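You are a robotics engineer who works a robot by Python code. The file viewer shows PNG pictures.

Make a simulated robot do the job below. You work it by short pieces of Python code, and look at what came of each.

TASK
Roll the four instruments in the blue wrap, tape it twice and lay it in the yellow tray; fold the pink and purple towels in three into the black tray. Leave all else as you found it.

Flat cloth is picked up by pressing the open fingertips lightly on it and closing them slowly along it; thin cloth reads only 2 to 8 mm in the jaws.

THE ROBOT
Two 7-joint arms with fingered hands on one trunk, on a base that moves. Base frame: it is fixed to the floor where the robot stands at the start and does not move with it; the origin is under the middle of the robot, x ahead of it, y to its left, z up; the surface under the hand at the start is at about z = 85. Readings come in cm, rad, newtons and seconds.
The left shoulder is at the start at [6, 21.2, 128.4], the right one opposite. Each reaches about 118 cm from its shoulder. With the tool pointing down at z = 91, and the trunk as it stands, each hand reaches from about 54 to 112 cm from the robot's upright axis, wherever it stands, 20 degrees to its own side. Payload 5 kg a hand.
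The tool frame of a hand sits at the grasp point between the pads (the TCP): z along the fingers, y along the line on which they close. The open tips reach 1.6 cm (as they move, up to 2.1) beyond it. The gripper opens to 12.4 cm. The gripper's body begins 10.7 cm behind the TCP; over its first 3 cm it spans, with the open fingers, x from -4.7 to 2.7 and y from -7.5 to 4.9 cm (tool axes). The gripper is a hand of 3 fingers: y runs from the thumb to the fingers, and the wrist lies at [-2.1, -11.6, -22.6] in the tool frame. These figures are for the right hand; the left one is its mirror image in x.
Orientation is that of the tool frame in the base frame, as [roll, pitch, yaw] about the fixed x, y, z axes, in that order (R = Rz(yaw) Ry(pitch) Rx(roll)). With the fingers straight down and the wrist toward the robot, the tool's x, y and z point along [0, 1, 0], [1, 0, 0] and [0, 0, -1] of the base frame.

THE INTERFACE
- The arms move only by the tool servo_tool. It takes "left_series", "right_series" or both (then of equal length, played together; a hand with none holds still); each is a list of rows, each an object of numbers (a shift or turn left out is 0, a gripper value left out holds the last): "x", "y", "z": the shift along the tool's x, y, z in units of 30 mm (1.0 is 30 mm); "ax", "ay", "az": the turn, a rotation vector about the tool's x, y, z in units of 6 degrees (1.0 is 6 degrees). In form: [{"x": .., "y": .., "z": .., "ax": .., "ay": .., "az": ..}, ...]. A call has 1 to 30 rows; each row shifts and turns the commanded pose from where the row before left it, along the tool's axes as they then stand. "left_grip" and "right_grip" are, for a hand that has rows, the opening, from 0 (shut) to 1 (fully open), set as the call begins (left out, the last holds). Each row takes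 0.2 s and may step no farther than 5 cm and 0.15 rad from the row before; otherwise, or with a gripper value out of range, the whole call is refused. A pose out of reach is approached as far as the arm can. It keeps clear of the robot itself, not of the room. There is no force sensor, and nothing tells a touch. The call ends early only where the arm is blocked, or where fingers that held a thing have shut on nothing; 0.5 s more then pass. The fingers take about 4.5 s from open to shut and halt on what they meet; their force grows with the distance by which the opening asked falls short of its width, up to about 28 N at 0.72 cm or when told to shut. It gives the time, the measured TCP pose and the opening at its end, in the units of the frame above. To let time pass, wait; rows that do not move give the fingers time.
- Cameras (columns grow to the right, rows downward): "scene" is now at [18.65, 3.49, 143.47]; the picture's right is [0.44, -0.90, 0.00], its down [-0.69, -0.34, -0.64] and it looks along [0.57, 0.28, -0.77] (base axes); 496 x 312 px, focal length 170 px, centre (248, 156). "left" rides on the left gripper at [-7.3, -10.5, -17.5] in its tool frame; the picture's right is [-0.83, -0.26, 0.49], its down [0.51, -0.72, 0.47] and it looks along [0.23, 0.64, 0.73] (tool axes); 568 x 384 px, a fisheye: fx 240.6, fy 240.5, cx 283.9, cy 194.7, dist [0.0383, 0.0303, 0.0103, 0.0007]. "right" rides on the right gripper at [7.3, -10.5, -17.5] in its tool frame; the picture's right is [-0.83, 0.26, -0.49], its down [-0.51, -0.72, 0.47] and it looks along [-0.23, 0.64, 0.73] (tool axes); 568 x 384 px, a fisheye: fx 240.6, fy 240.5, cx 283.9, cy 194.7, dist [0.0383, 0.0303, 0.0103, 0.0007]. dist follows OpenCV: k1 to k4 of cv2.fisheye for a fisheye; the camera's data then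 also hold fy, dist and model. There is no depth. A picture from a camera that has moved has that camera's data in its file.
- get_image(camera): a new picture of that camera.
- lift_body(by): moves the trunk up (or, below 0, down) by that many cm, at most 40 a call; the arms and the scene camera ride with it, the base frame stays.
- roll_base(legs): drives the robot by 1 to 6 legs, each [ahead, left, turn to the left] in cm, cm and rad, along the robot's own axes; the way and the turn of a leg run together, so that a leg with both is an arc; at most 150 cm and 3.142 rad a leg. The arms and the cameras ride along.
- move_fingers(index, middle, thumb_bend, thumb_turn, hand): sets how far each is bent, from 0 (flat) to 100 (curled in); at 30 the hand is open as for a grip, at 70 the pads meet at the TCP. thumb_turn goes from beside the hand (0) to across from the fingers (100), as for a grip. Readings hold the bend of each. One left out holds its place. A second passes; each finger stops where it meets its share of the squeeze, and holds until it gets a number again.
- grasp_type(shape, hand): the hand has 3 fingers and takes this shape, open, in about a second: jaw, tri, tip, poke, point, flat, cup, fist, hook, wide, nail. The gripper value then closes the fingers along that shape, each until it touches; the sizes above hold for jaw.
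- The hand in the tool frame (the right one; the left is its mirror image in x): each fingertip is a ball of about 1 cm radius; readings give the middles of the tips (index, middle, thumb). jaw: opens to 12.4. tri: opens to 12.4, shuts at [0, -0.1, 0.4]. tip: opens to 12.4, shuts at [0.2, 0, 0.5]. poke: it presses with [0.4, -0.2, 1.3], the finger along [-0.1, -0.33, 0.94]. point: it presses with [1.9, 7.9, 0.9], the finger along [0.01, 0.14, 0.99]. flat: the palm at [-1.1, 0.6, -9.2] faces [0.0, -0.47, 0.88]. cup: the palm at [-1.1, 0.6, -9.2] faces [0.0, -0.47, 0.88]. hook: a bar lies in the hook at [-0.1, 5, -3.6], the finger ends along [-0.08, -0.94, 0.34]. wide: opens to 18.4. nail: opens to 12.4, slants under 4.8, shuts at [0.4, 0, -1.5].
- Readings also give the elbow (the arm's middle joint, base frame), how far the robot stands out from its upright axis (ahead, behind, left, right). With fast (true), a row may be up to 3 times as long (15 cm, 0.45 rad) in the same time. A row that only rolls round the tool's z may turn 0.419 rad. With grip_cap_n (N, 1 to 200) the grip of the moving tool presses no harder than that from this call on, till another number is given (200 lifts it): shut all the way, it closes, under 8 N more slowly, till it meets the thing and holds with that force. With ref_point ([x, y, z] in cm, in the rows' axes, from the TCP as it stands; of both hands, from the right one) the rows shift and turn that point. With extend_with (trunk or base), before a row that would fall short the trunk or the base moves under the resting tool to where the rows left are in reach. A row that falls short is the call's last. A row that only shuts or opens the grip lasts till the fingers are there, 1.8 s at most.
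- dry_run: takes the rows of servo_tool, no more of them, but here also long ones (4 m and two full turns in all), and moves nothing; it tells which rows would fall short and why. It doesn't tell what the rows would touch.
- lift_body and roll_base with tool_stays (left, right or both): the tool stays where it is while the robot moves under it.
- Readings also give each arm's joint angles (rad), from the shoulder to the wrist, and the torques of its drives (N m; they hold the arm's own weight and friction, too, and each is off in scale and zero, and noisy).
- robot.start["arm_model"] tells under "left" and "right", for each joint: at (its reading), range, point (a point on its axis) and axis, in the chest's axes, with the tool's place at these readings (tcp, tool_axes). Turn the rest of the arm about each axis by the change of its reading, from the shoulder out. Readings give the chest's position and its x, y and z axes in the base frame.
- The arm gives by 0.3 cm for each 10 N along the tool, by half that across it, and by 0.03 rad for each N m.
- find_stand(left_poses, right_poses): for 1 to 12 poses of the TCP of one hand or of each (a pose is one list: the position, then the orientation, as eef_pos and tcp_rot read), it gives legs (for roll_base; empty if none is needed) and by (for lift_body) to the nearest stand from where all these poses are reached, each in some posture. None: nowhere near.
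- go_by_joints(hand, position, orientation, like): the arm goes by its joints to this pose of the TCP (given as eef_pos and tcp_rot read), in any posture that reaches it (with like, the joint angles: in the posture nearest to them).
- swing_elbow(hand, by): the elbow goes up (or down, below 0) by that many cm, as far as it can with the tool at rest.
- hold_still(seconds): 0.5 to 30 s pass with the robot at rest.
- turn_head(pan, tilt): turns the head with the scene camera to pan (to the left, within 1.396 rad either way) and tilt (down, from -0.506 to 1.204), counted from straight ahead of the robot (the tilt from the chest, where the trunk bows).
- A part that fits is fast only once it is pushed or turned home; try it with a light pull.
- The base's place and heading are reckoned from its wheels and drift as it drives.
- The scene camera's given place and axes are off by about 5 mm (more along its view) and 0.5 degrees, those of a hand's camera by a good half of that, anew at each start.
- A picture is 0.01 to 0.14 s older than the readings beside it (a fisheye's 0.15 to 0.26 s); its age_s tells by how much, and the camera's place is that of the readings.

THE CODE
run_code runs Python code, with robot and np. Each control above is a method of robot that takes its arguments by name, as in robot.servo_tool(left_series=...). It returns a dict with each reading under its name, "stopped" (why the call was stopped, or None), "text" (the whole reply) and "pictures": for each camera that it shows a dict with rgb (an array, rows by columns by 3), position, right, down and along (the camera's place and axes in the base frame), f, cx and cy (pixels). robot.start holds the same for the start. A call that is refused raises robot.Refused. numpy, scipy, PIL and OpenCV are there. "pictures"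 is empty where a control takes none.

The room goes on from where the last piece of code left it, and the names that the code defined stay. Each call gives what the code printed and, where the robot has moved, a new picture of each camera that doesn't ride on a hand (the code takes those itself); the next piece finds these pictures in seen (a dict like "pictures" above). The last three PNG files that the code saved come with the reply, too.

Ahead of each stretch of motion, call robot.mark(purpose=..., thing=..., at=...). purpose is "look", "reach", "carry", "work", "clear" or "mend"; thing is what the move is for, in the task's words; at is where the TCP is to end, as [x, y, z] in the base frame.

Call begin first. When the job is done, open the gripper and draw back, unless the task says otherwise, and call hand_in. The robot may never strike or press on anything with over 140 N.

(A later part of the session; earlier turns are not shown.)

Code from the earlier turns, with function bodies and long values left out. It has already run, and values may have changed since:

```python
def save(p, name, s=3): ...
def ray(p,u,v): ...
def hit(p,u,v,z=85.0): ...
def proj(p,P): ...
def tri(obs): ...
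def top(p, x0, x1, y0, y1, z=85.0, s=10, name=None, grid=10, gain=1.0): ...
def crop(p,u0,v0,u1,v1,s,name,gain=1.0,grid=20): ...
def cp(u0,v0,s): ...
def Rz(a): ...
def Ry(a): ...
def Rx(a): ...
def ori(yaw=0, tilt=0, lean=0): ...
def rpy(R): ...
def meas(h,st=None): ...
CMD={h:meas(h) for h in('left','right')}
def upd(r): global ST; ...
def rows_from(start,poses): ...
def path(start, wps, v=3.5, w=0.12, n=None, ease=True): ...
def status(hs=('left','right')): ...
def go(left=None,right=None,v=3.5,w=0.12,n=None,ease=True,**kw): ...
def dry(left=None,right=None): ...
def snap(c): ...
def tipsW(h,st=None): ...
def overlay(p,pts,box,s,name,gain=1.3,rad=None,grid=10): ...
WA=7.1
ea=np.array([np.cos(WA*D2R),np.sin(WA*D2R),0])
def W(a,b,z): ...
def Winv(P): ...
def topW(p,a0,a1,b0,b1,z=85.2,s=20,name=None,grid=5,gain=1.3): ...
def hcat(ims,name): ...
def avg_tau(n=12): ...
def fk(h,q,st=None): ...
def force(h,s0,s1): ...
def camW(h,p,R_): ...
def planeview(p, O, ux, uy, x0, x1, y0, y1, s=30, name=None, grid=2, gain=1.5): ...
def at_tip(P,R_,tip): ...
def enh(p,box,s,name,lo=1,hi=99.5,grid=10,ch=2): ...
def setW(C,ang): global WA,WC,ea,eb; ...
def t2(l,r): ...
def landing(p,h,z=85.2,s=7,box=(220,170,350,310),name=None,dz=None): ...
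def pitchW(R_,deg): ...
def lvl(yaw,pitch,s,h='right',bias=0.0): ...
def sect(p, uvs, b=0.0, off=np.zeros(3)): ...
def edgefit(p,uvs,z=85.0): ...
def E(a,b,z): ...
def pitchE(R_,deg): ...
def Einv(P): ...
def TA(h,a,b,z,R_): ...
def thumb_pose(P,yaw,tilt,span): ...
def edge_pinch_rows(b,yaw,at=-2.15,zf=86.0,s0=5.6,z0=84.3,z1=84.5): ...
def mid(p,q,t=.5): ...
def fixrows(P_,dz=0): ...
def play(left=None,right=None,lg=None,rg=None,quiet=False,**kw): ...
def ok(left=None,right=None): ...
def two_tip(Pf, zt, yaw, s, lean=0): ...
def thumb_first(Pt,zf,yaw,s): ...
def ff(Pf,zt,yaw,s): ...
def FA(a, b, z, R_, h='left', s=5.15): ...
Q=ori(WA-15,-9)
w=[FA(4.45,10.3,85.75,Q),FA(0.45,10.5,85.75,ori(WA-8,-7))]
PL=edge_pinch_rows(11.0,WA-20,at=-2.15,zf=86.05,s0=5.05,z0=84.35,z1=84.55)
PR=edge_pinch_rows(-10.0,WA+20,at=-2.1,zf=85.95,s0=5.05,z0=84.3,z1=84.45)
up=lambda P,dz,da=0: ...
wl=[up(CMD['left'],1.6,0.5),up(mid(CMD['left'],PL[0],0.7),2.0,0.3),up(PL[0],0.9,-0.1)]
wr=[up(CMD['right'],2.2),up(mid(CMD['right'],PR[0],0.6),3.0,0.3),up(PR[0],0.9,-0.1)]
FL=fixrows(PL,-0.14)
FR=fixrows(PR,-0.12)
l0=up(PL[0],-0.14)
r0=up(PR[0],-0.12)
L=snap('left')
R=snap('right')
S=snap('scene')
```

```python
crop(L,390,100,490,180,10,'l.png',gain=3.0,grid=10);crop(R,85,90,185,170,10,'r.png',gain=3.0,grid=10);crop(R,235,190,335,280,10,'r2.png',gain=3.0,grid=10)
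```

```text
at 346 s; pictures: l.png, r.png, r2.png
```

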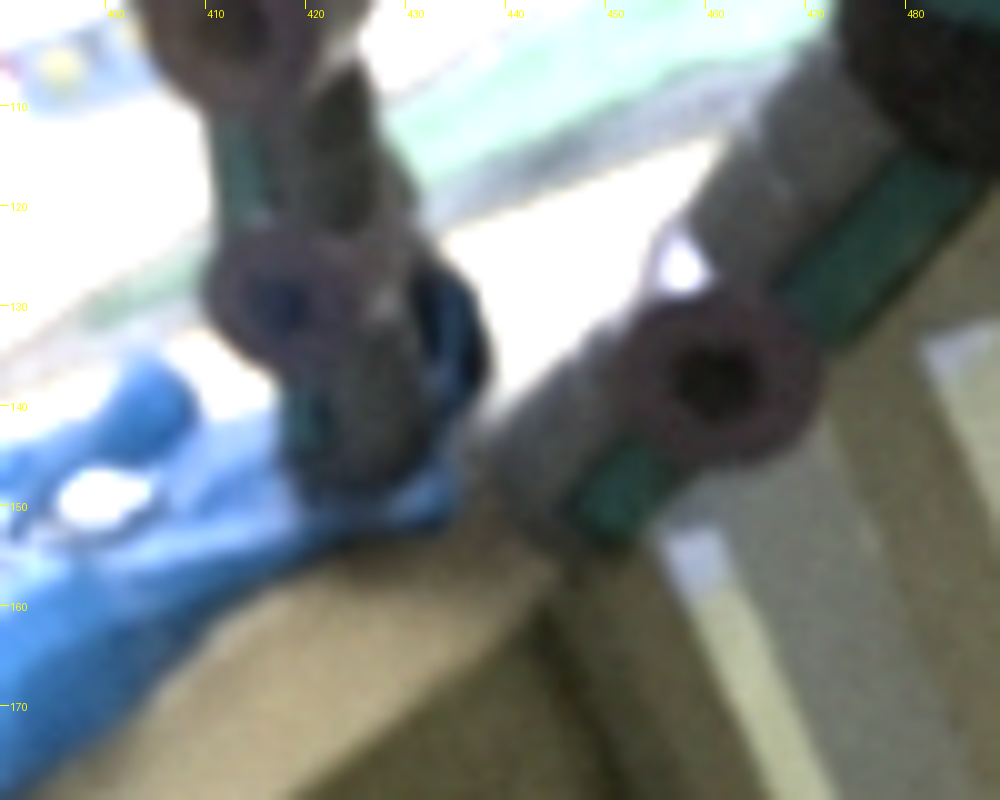

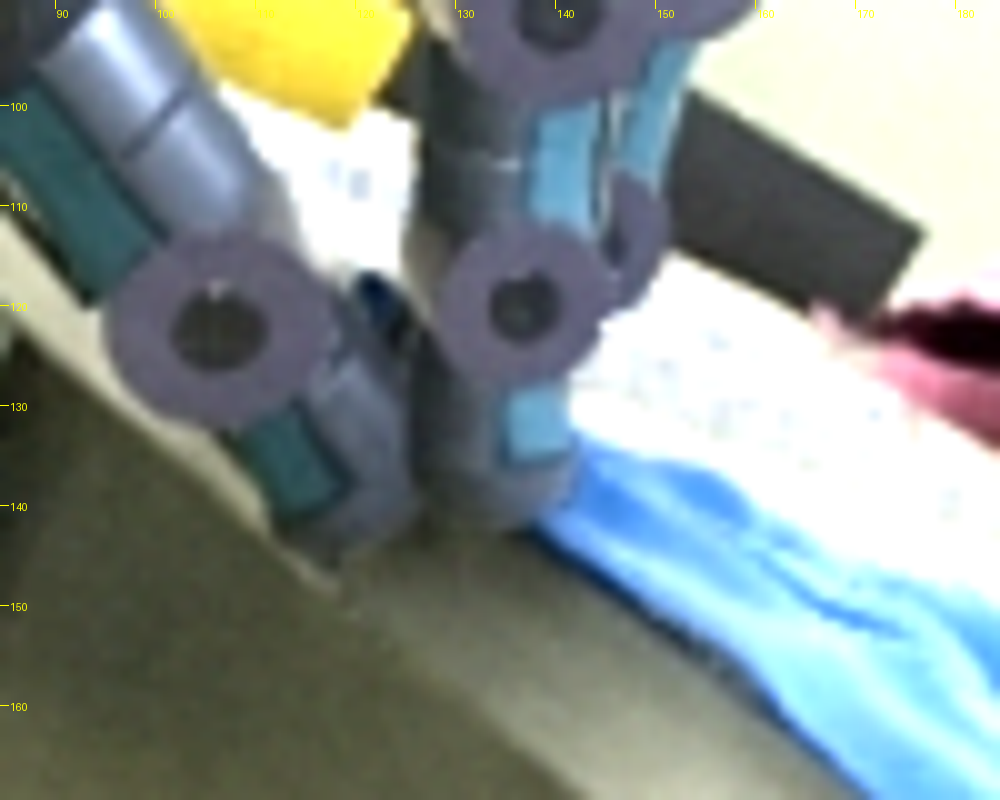

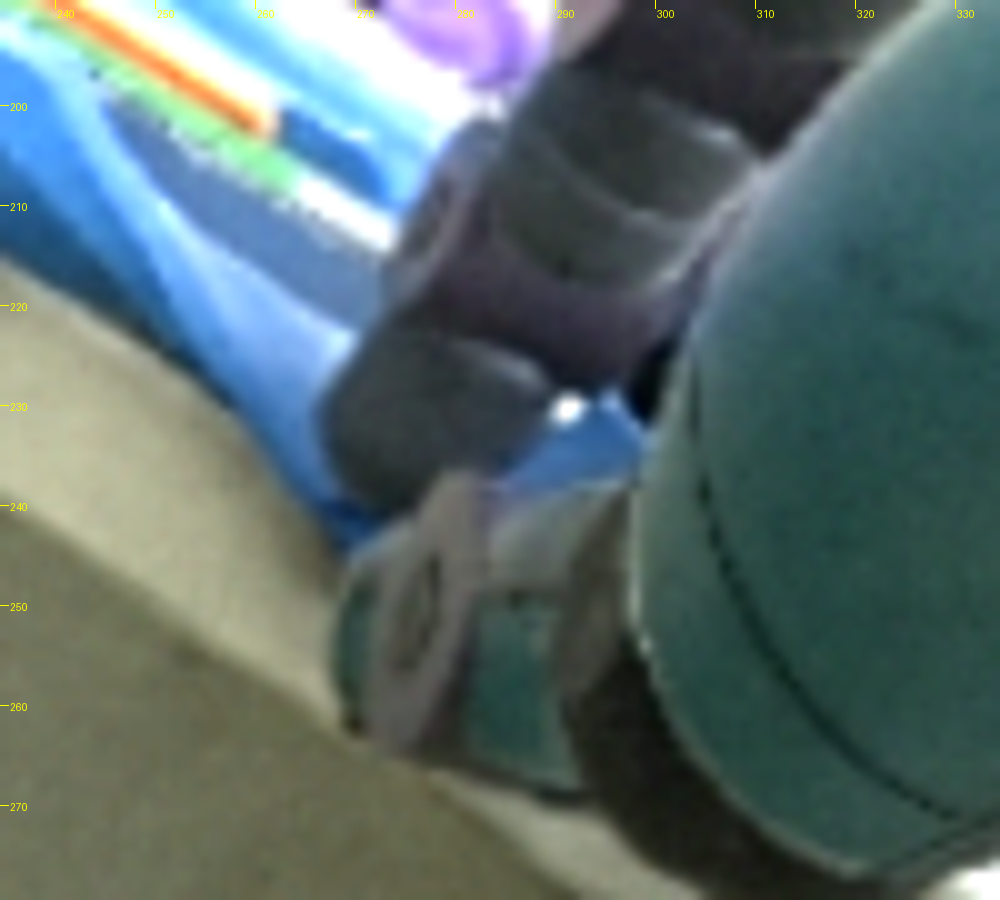

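```python
r1=up(CMD['right'],0.6,-0.15)
robot.mark(purpose='reach',thing='blue wrap, right near corner',at=list(r1[0]))
play(right=[mid(CMD['right'],r1,t) for t in (0.3,0.6,0.85,1)],rg=0)
L=snap('left');R=snap('right')
crop(L,390,100,490,180,10,'l.png',gain=3.0,grid=10);crop(R,235,190,335,280,10,'r2.png',gain=3.0,grid=10)
```

```text
right t 347.4 pos [ 51.27 -16.06  85.96] err [ 0.18 -0.13 -0.06] rot err [ 0.  -0.  -0.4] w 0.0 tips [[1.01, 0.38, 0.55], [-1.65, 0.98, 0.34], [-0.29, -0.44, 0.22]] 
   q [1.456, 1.239, -2.047, 2.323, -1.108, -0.897, 2.105] tau [20.68, 9.1, 11.03, 12.91, -1.86, -0.7, 0.23] elbow [21.29, -65.4, 117.69] bend [70.0, 70.0, 70.0, 100.0]
at 348 s; pictures: scene, l.png, r2.png
```

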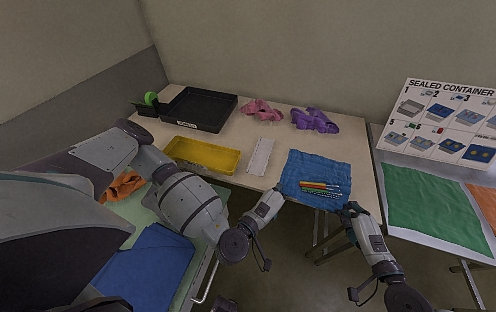

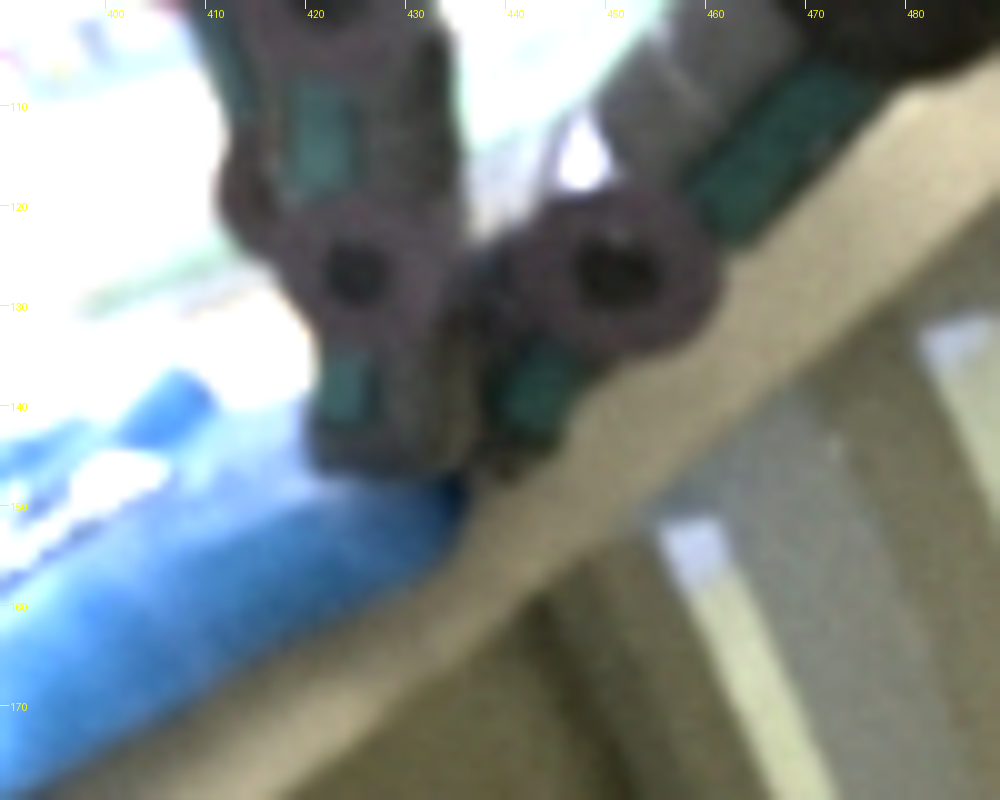

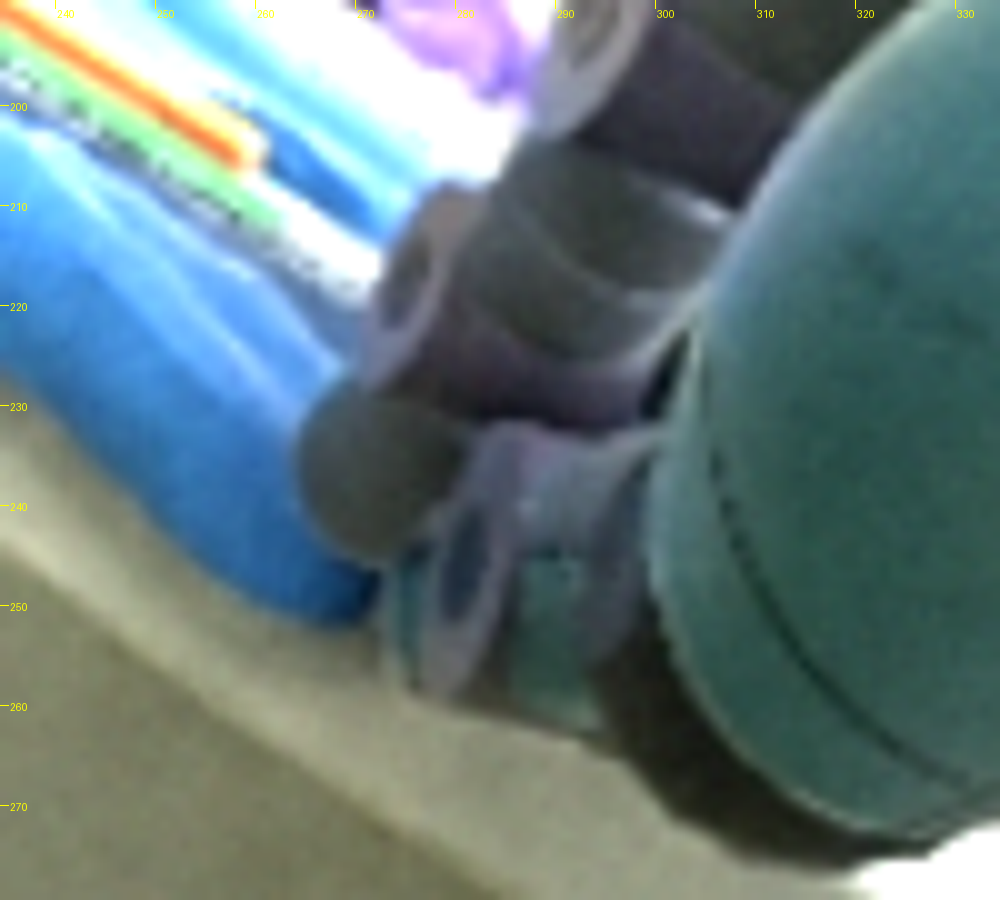

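```python
print(Winv(CMD['left'][0]),Winv(CMD['right'][0]))
QL0=CMD['left'][1];QR0=CMD['right'][1]
wl=[(W(-1.55,10.95,87.4),pitchW(QL0,-5)),(W(0.0,11.0,89.0),pitchW(QL0,-18))]
wr=[(W(-1.55,-10.1,87.4),pitchW(QR0,-5)),(W(0.3,-10.4,89.0),pitchW(QR0,-18))]
robot.mark(purpose='work',thing='blue wrap, fold the near edge over the instruments',at=list(wr[-1][0]))
if ok(wl,wr): go(wl,wr,n=9)
L=snap('left');R=snap('right');S=snap('scene')
save(L,'l.png',2);save(R,'r.png',2);crop(S,260,135,380,225,9,'s.png',gain=1.6,grid=10)
```

```text
[-1.57742773 10.79160074 85.50143518] [-1.67742773 -9.79160074 86.02143518]
left t 350.9 pos [49.67  4.93 89.12] err [-0.    0.05  0.12] rot err [-0.1 -0.   0. ] w 0.0 tips [[-0.6, -0.56, 0.21], [1.76, 1.24, 0.79], [0.77, 0.09, -0.02]] 
   q [1.489, 0.871, -1.911, 2.51, -0.335, -1.464, 1.784] tau [23.96, 7.0, 10.84, 9.7, -1.62, -0.35, 0.23] elbow [35.01, 55.62, 111.61] bend [72.0, 66.0, 70.0, 100.0]
right t 350.9 pos [ 53.24 -16.43  88.98] err [ 0.11 -0.19 -0.02] rot err [ 0.1 -0.   0. ] w 0.0 tips [[0.99, 0.49, 0.6], [-1.55, 0.95, 0.42], [-0.34, -0.32, 0.17]] 
   q [1.705, 1.29, -2.026, 2.398, -0.405, -0.658, 1.784] tau [20.06, 4.37, 13.91, 9.17, -1.65, -0.19, 0.34] elbow [21.4, -66.31, 122.4] bend [70.0, 70.0, 70.0, 100.0]
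at 352 s; pictures: scene, l.png, r.png, s.png
```

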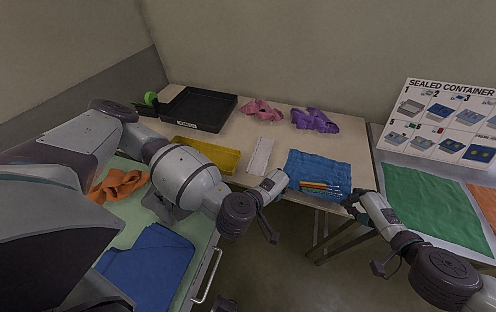

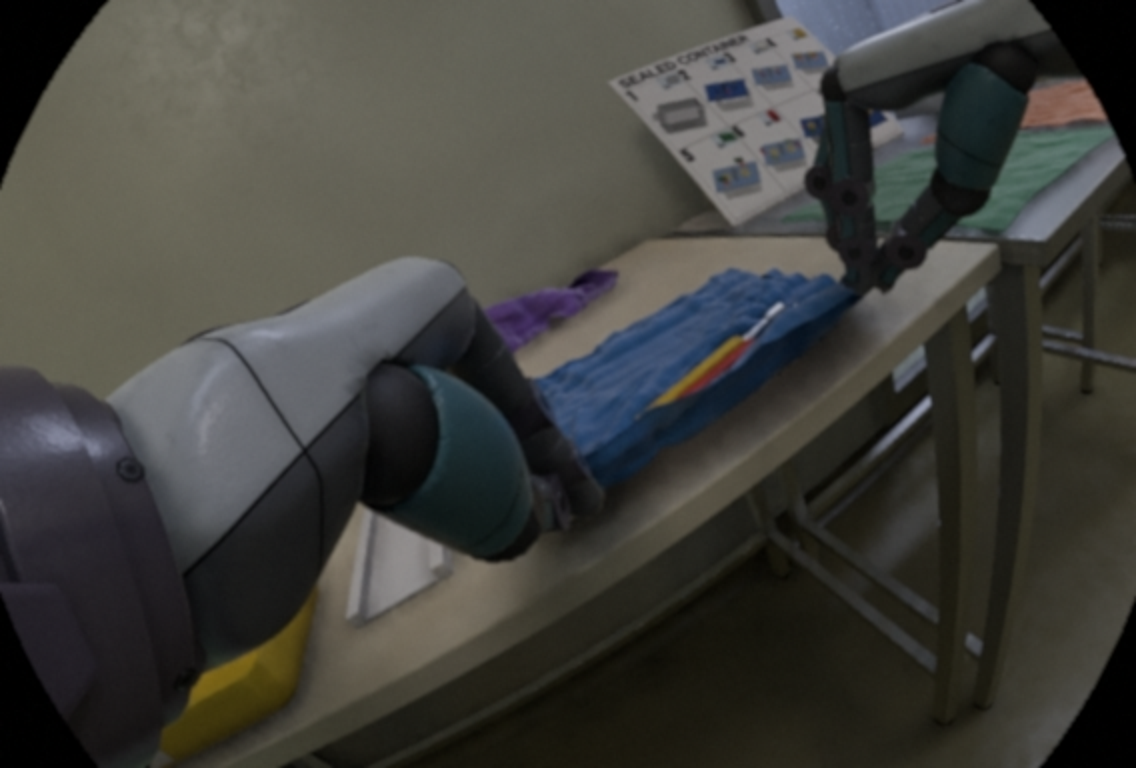

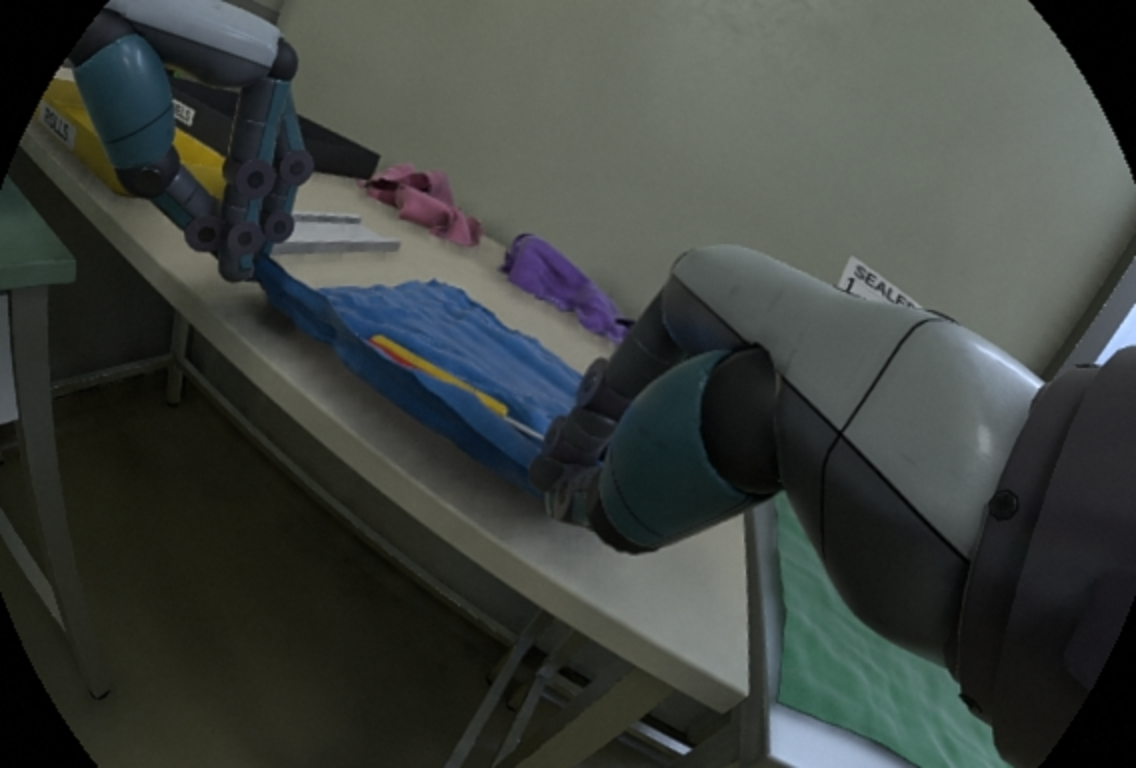

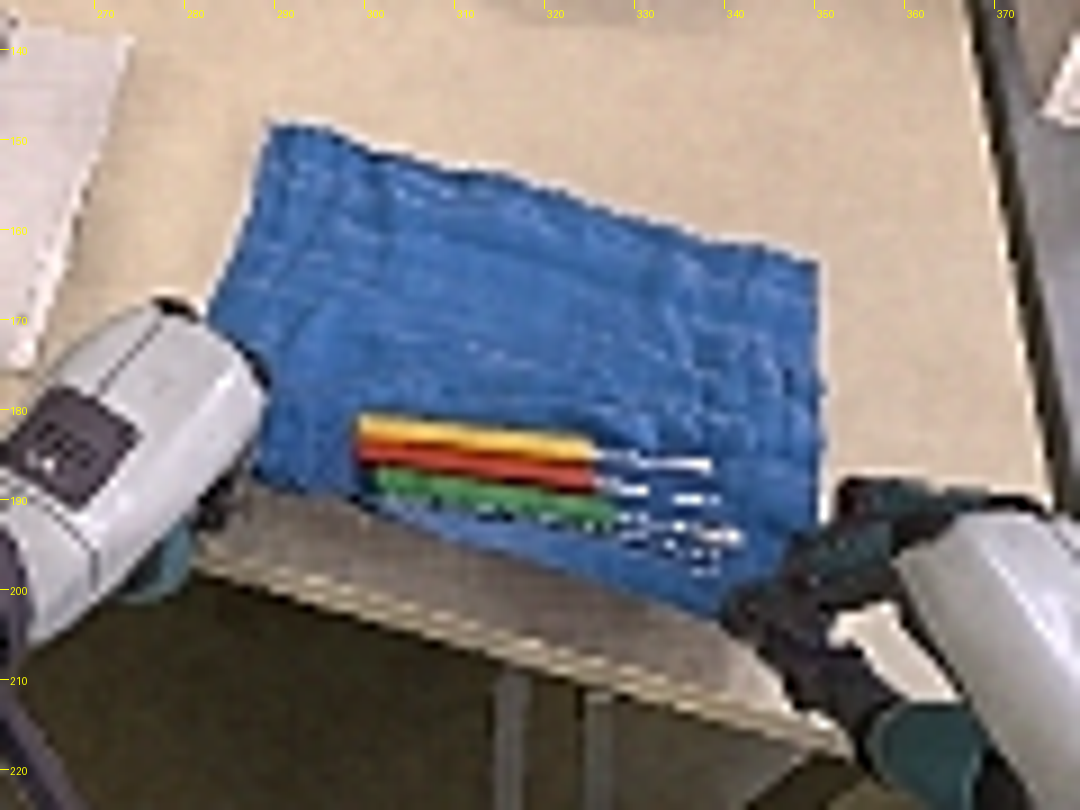

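```python
topW(S,-5,30,-20,20,86.0,25,'t.png',gain=1.5)
crop(L,270,110,460,270,6,'l.png',gain=2.6,grid=10);crop(R,100,110,290,270,6,'r.png',gain=2.6,grid=10)
print([Winv(t).round(2) for t in tipsW('left')],[Winv(t).round(2) for t in tipsW('right')])
print(t2((390,153),(272,219)),t2((370,170),(252,205)))
```

```text
[array([-0.58, 10.57, 88.74]), array([ 1.96, 12.21, 88.81]), array([ 0.32, 11.76, 89.1 ])] [array([ 0.72, -9.41, 88.78]), array([  1.86, -11.73,  88.88]), array([  0.28, -10.96,  88.65])]
(array([ 6.89, -7.57, 86.79]), array([0.02, 0.02])) (array([ 8.18, -4.3 , 85.94]), array([0.19, 0.19]))
at 352 s; pictures: t.png, l.png, r.png
```

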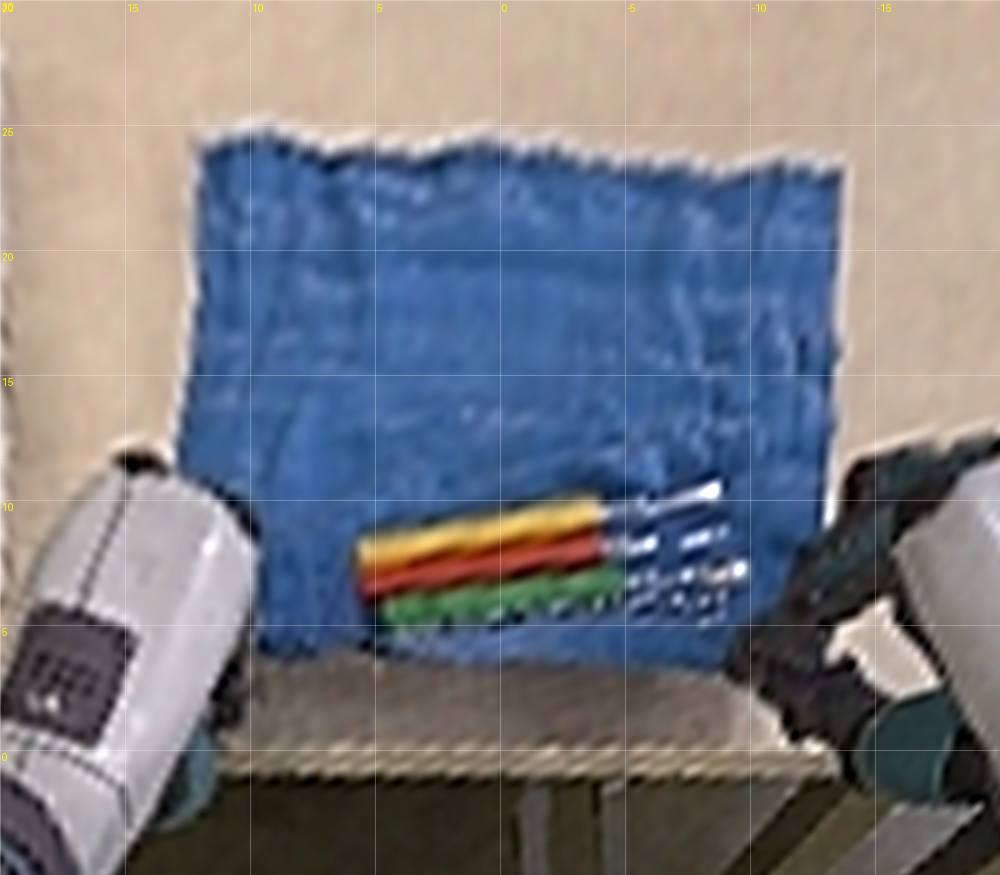

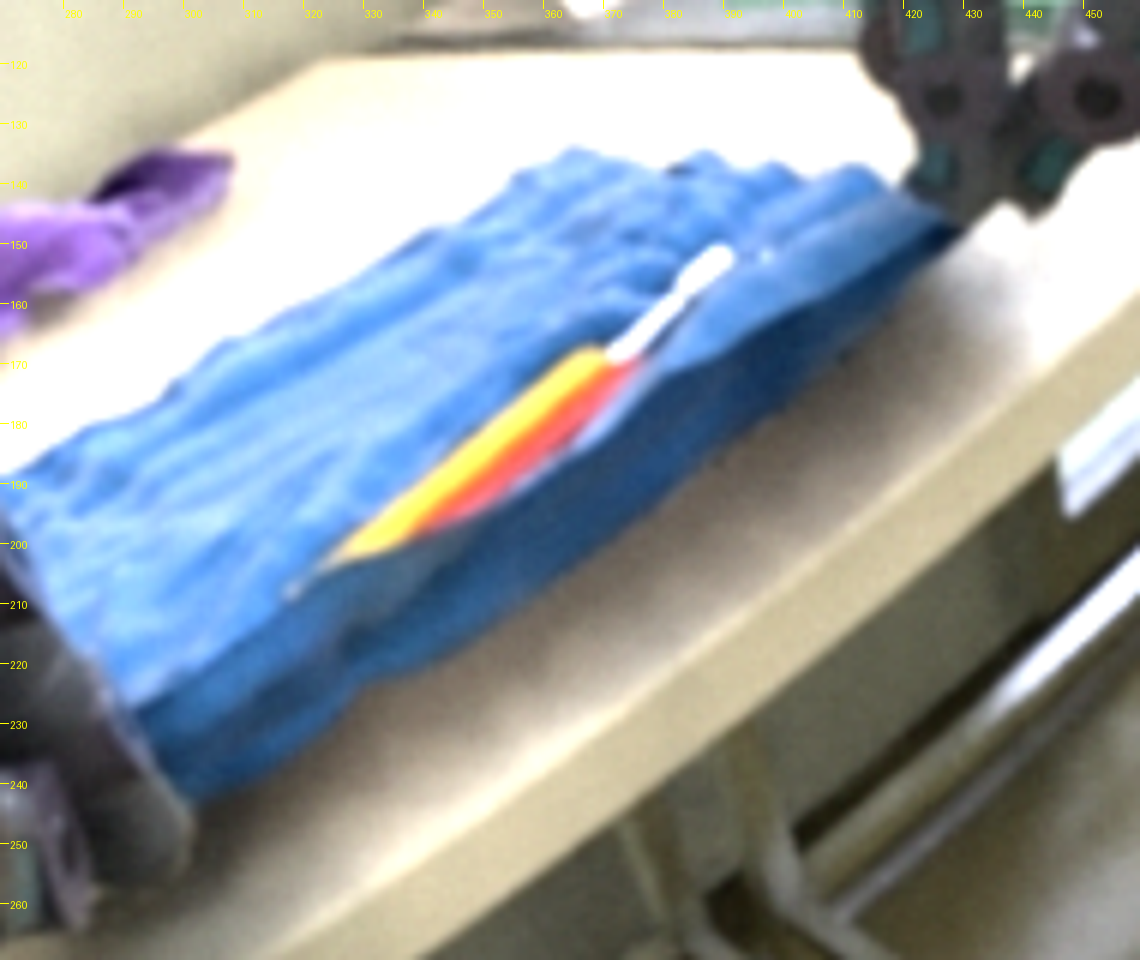

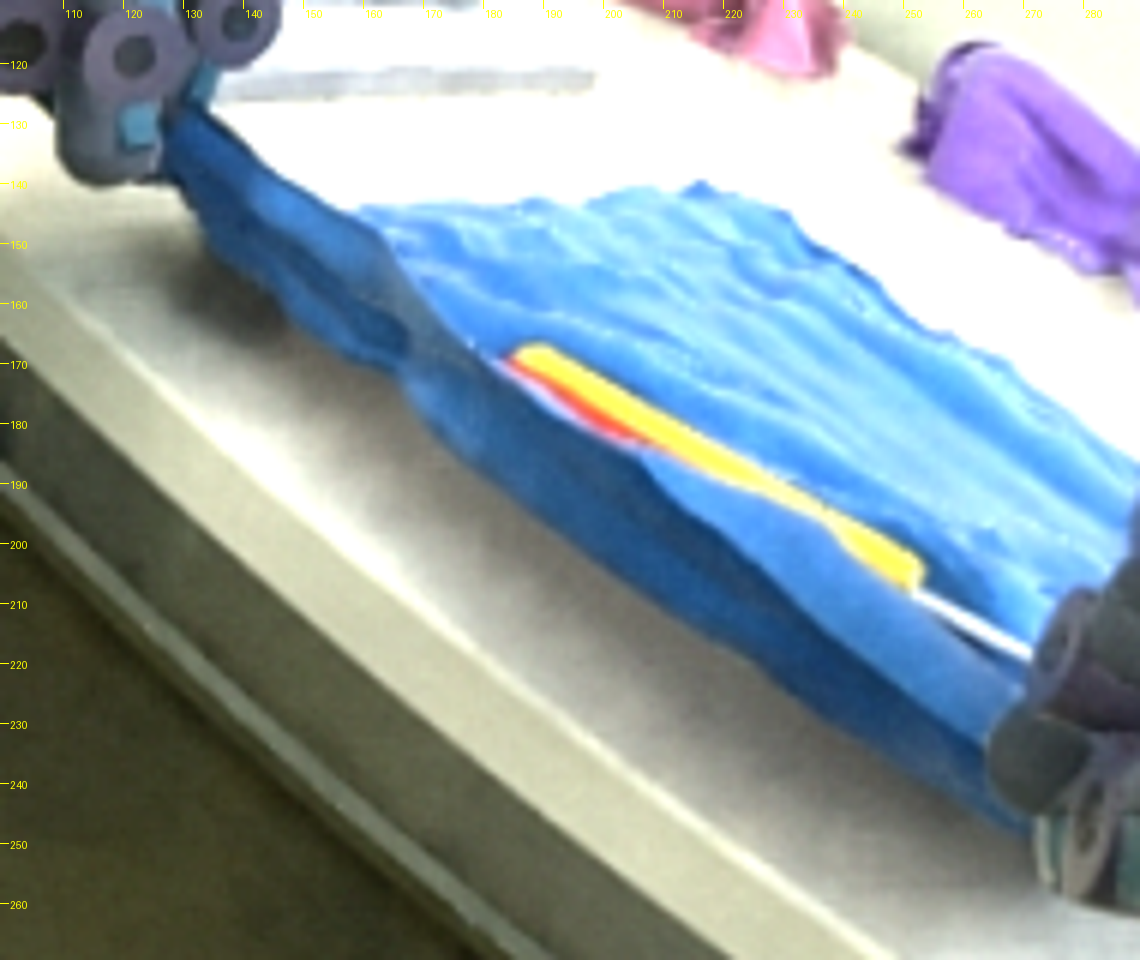

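```python
wl=[(W(1.8,11.2,90.7),pitchW(QL0,-32)),(W(4.3,11.3,91.9),pitchW(QL0,-45))]
wr=[(W(2.0,-10.6,90.2),pitchW(QR0,-32)),(W(4.4,-10.8,91.1),pitchW(QR0,-45))]
robot.mark(purpose='work',thing='blue wrap, fold the near edge over the instruments',at=list(wr[-1][0]))
if ok(wl,wr): go(wl,wr,n=10)
L=snap('left');R=snap('right');S=snap('scene')
save(L,'l.png',2);save(R,'r.png',2);topW(S,-5,30,-20,20,86.0,25,'t.png',gain=1.5);0
```

```text
left t 354.0 pos [53.82  5.81 91.99] err [-0.06 -0.    0.09] rot err [-0.1 -0.1  0.1] w 0.0 tips [[-0.61, -0.68, 0.28], [1.76, 1.24, 0.79], [0.77, 0.09, -0.02]] 
   q [1.744, 0.939, -1.754, 2.402, 0.52, -1.159, 1.681] tau [27.55, 5.9, 15.18, 3.95, -1.19, -0.74, 0.08] elbow [36.1, 57.71, 120.6] bend [72.0, 66.0, 70.0, 100.0]
right t 354.0 pos [ 57.37 -16.05  91.14] err [ 0.12 -0.02  0.04] rot err [ 0.3 -0.1  0. ] w 0.0 tips [[0.99, 0.49, 0.6], [-1.55, 0.95, 0.42], [-0.34, -0.32, 0.17]] 
   q [2.133, 1.127, -2.171, 2.244, 0.794, -0.581, 1.194] tau [29.98, -2.22, 15.8, 0.8, -1.46, -0.12, 0.09] elbow [29.3, -63.09, 130.0] bend [69.0, 70.0, 70.0, 100.0]
at 355 s; pictures: scene, l.png, r.png, t.png
```

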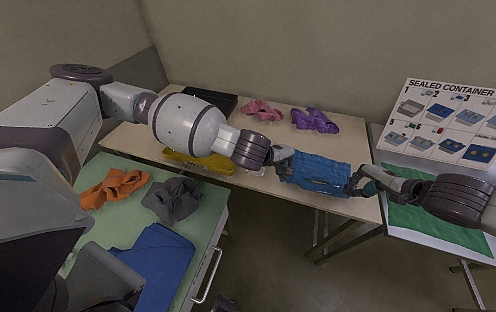

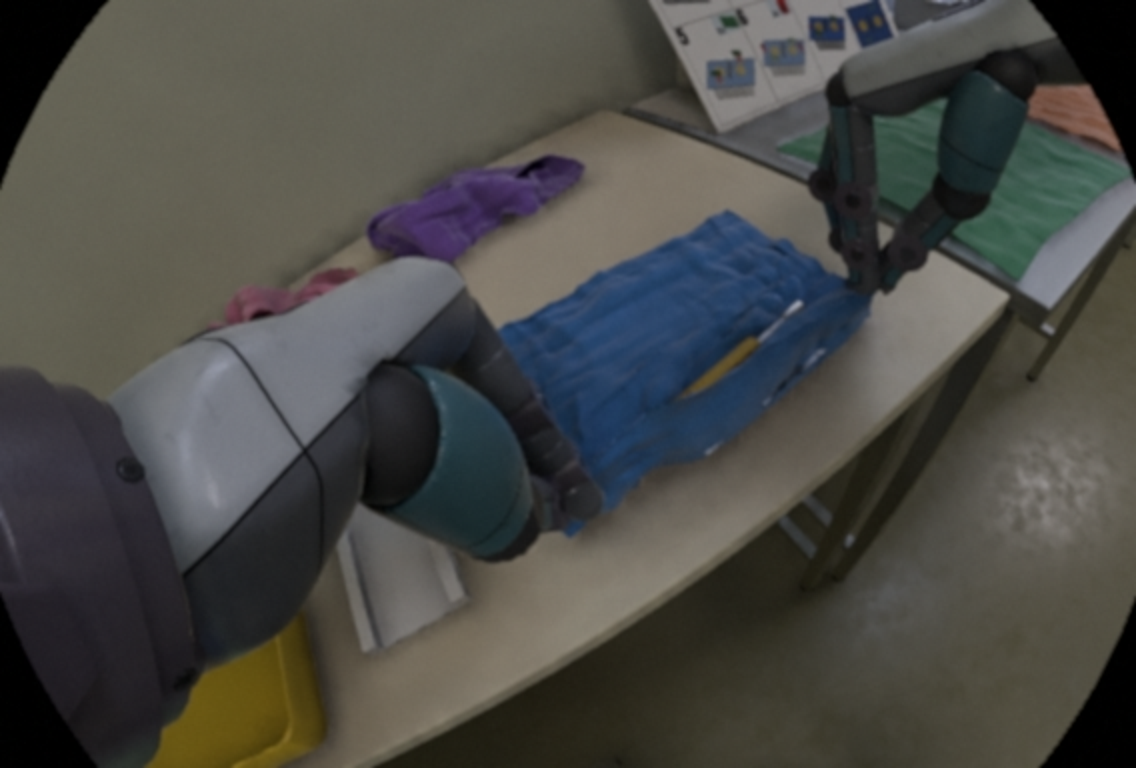

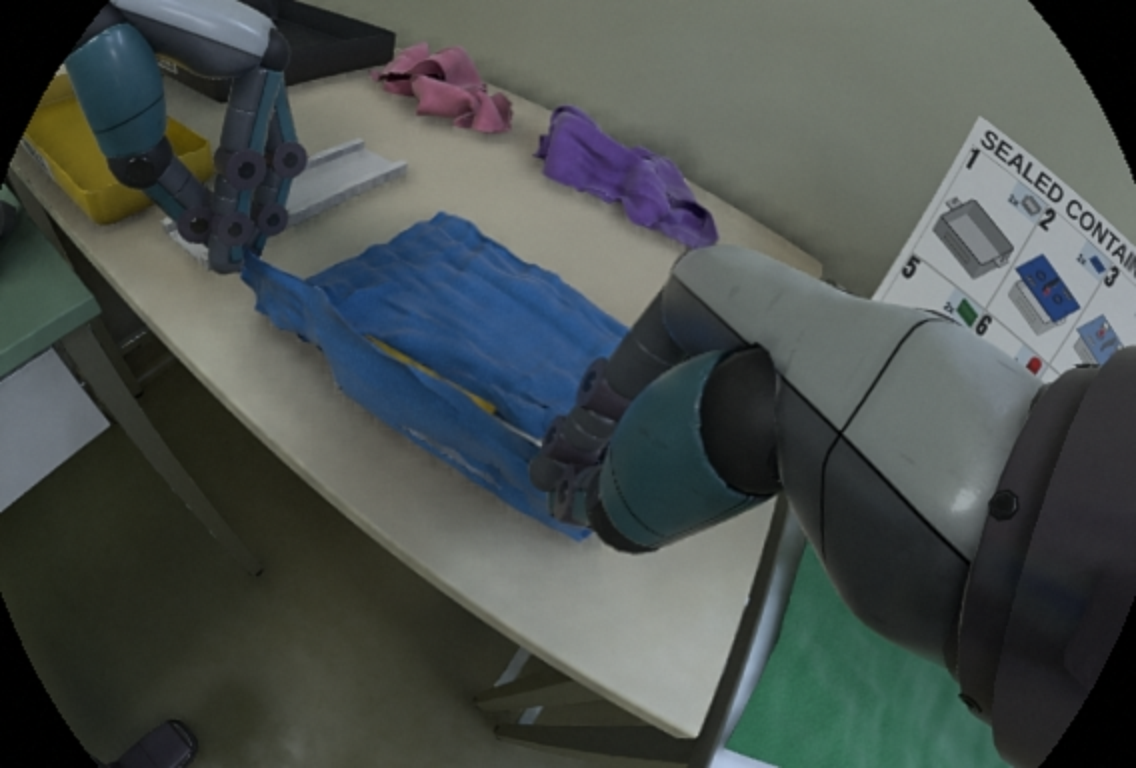

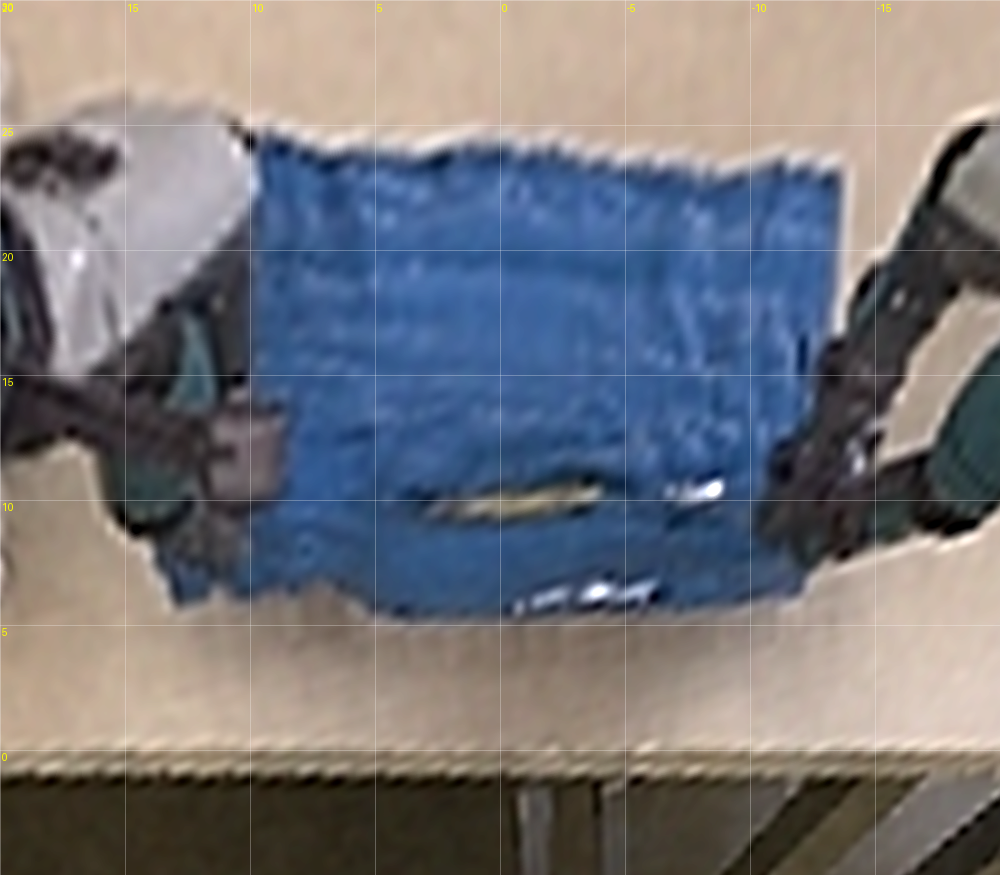

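```python
crop(L,290,130,450,270,7,'l.png',gain=2.2,grid=10);crop(R,110,120,310,280,6,'r.png',gain=2.2,grid=10)
for l,r in [((408,177),(240,237)),((356,226),(168,192)),((398,152),(272,222)),((375,170),(246,203)),((385,173),(218,191))]:print(t2(l,r))
```

```text
(array([ 4.93, -6.21, 86.45]), array([0.1, 0.1]))
(array([ 3.77,  3.52, 86.97]), array([0.02, 0.02]))
(array([ 8.47, -8.07, 87.1 ]), array([0.11, 0.11]))
(array([ 9.01, -4.09, 86.27]), array([0.07, 0.07]))
(array([ 5.51, -2.18, 90.15]), array([0.2, 0.2]))
at 355 s; pictures: l.png, r.png
```

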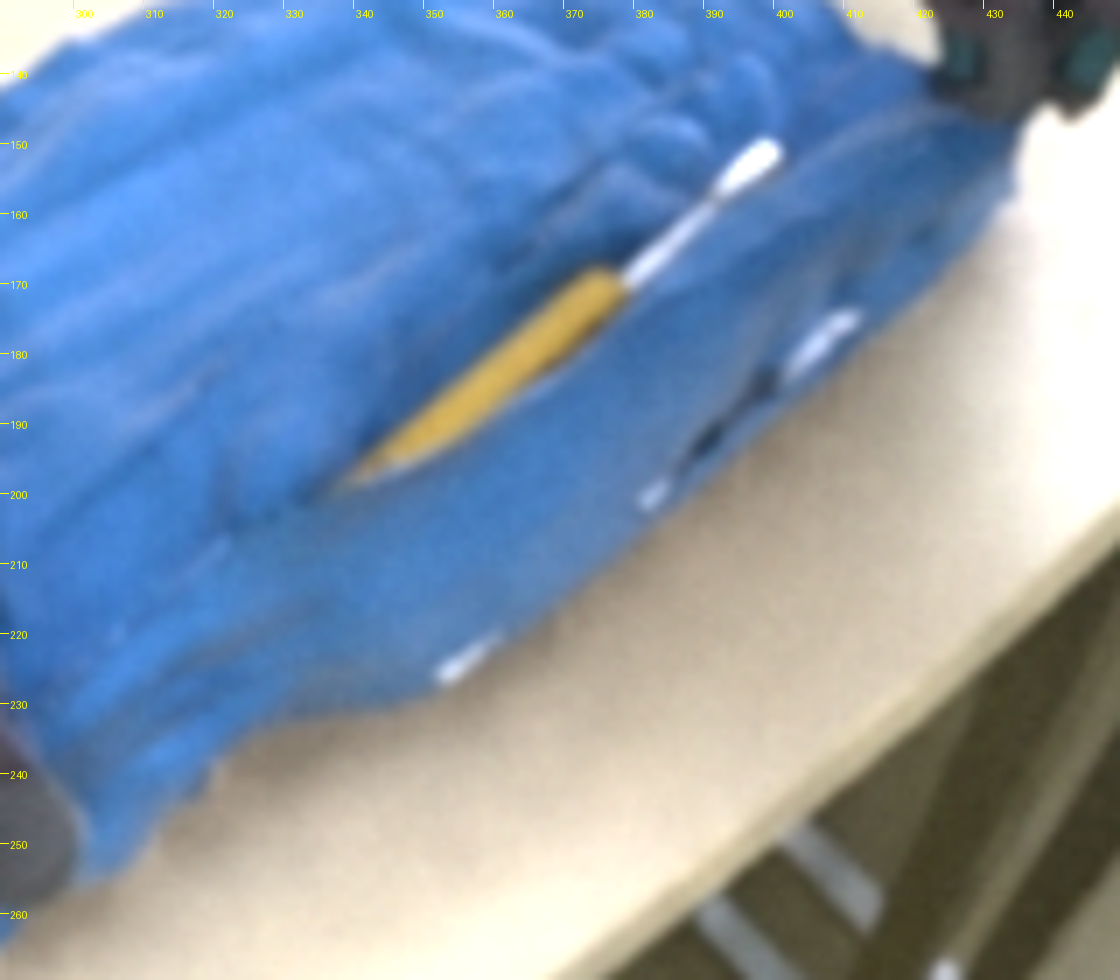

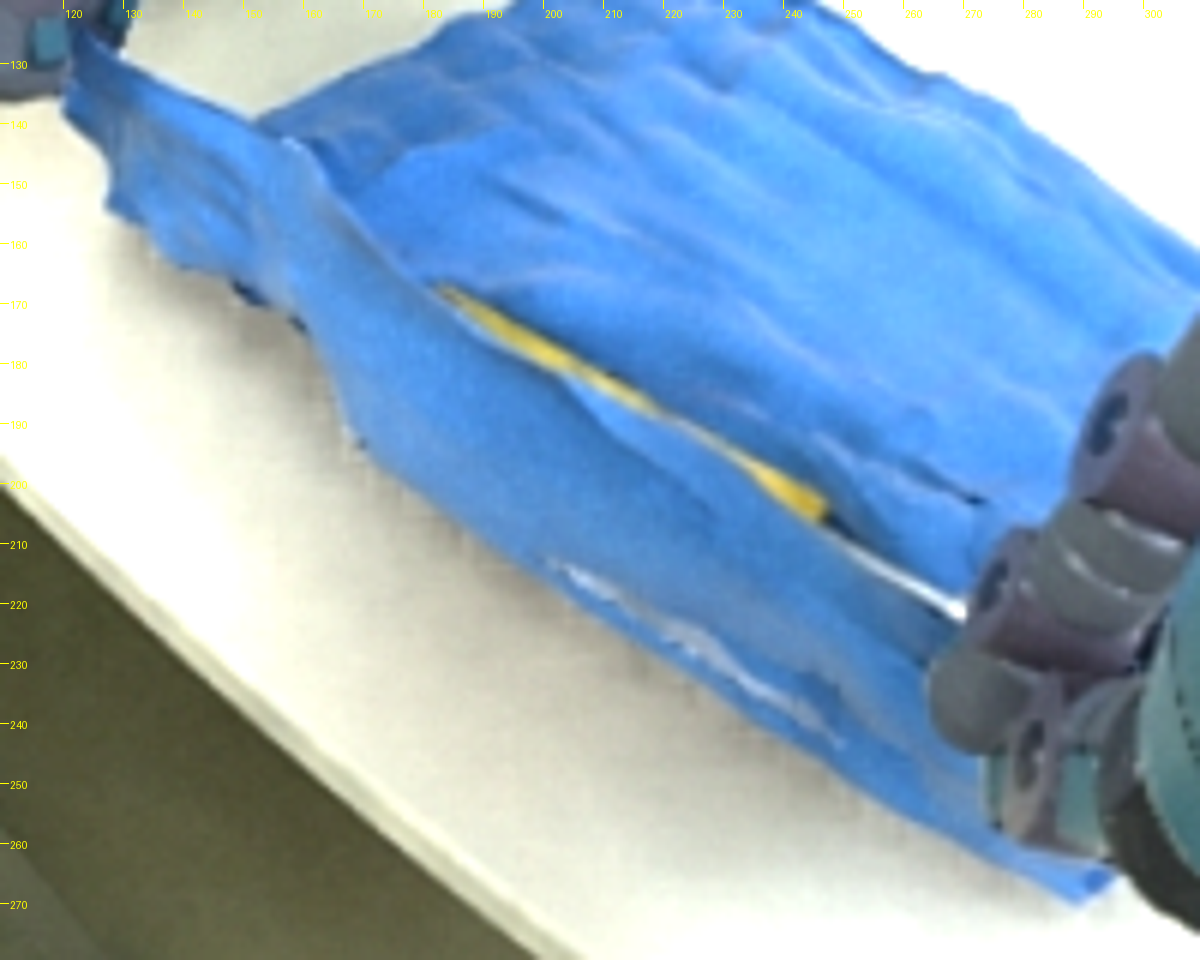

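```python
wl=[(W(7.0,11.6,91.1),pitchW(QL0,-56)),(W(9.0,11.7,89.4),pitchW(QL0,-65)),(W(9.9,11.7,87.9),pitchW(QL0,-70))]
wr=[(W(6.9,-11.1,90.5),pitchW(QR0,-56)),(W(8.8,-11.2,89.3),pitchW(QR0,-65)),(W(9.9,-11.2,88.1),pitchW(QR0,-70))]
robot.mark(purpose='work',thing='blue wrap, fold the near edge over the instruments',at=list(wr[-1][0]))
if ok(wl,wr): go(wl,wr,n=11)
L=snap('left');R=snap('right');S=snap('scene')
save(L,'l.png',2);save(R,'r.png',2);hcat([topW(L,-2,28,-18,18,86.3,20,gain=1.6),topW(R,-2,28,-18,18,86.3,20,gain=1.6)],'t.png')
```

```text
left t 358.1 pos [59.31  6.89 88.15] err [-0.05 -0.14  0.25] rot err [-0.4 -0.1  0.1] w 0.0 tips [[-0.49, -0.71, 0.02], [1.76, 1.24, 0.79], [0.77, 0.09, -0.02]] 
   q [1.805, 0.878, -1.752, 2.035, 1.211, -0.96, 1.307] tau [32.57, 9.35, 15.51, 0.47, -0.51, -1.28, -0.27] elbow [38.71, 55.7, 122.1] bend [73.0, 66.0, 70.0, 100.0]
right t 358.1 pos [ 62.89 -15.48  88.22] err [0.14 0.13 0.12] rot err [ 0.5 -0.1 -0. ] w 0.0 tips [[0.99, 0.49, 0.6], [-1.66, 1.07, 0.5], [-0.29, -0.16, 0.19]] 
   q [2.08, 0.895, -2.082, 1.859, 1.665, -0.757, 0.632] tau [40.79, 2.8, 16.17, -4.95, -1.57, -0.1, -0.2] elbow [38.42, -56.6, 130.01] bend [69.0, 69.0, 70.0, 100.0]
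at 359 s; pictures: scene, l.png, r.png, t.png
```

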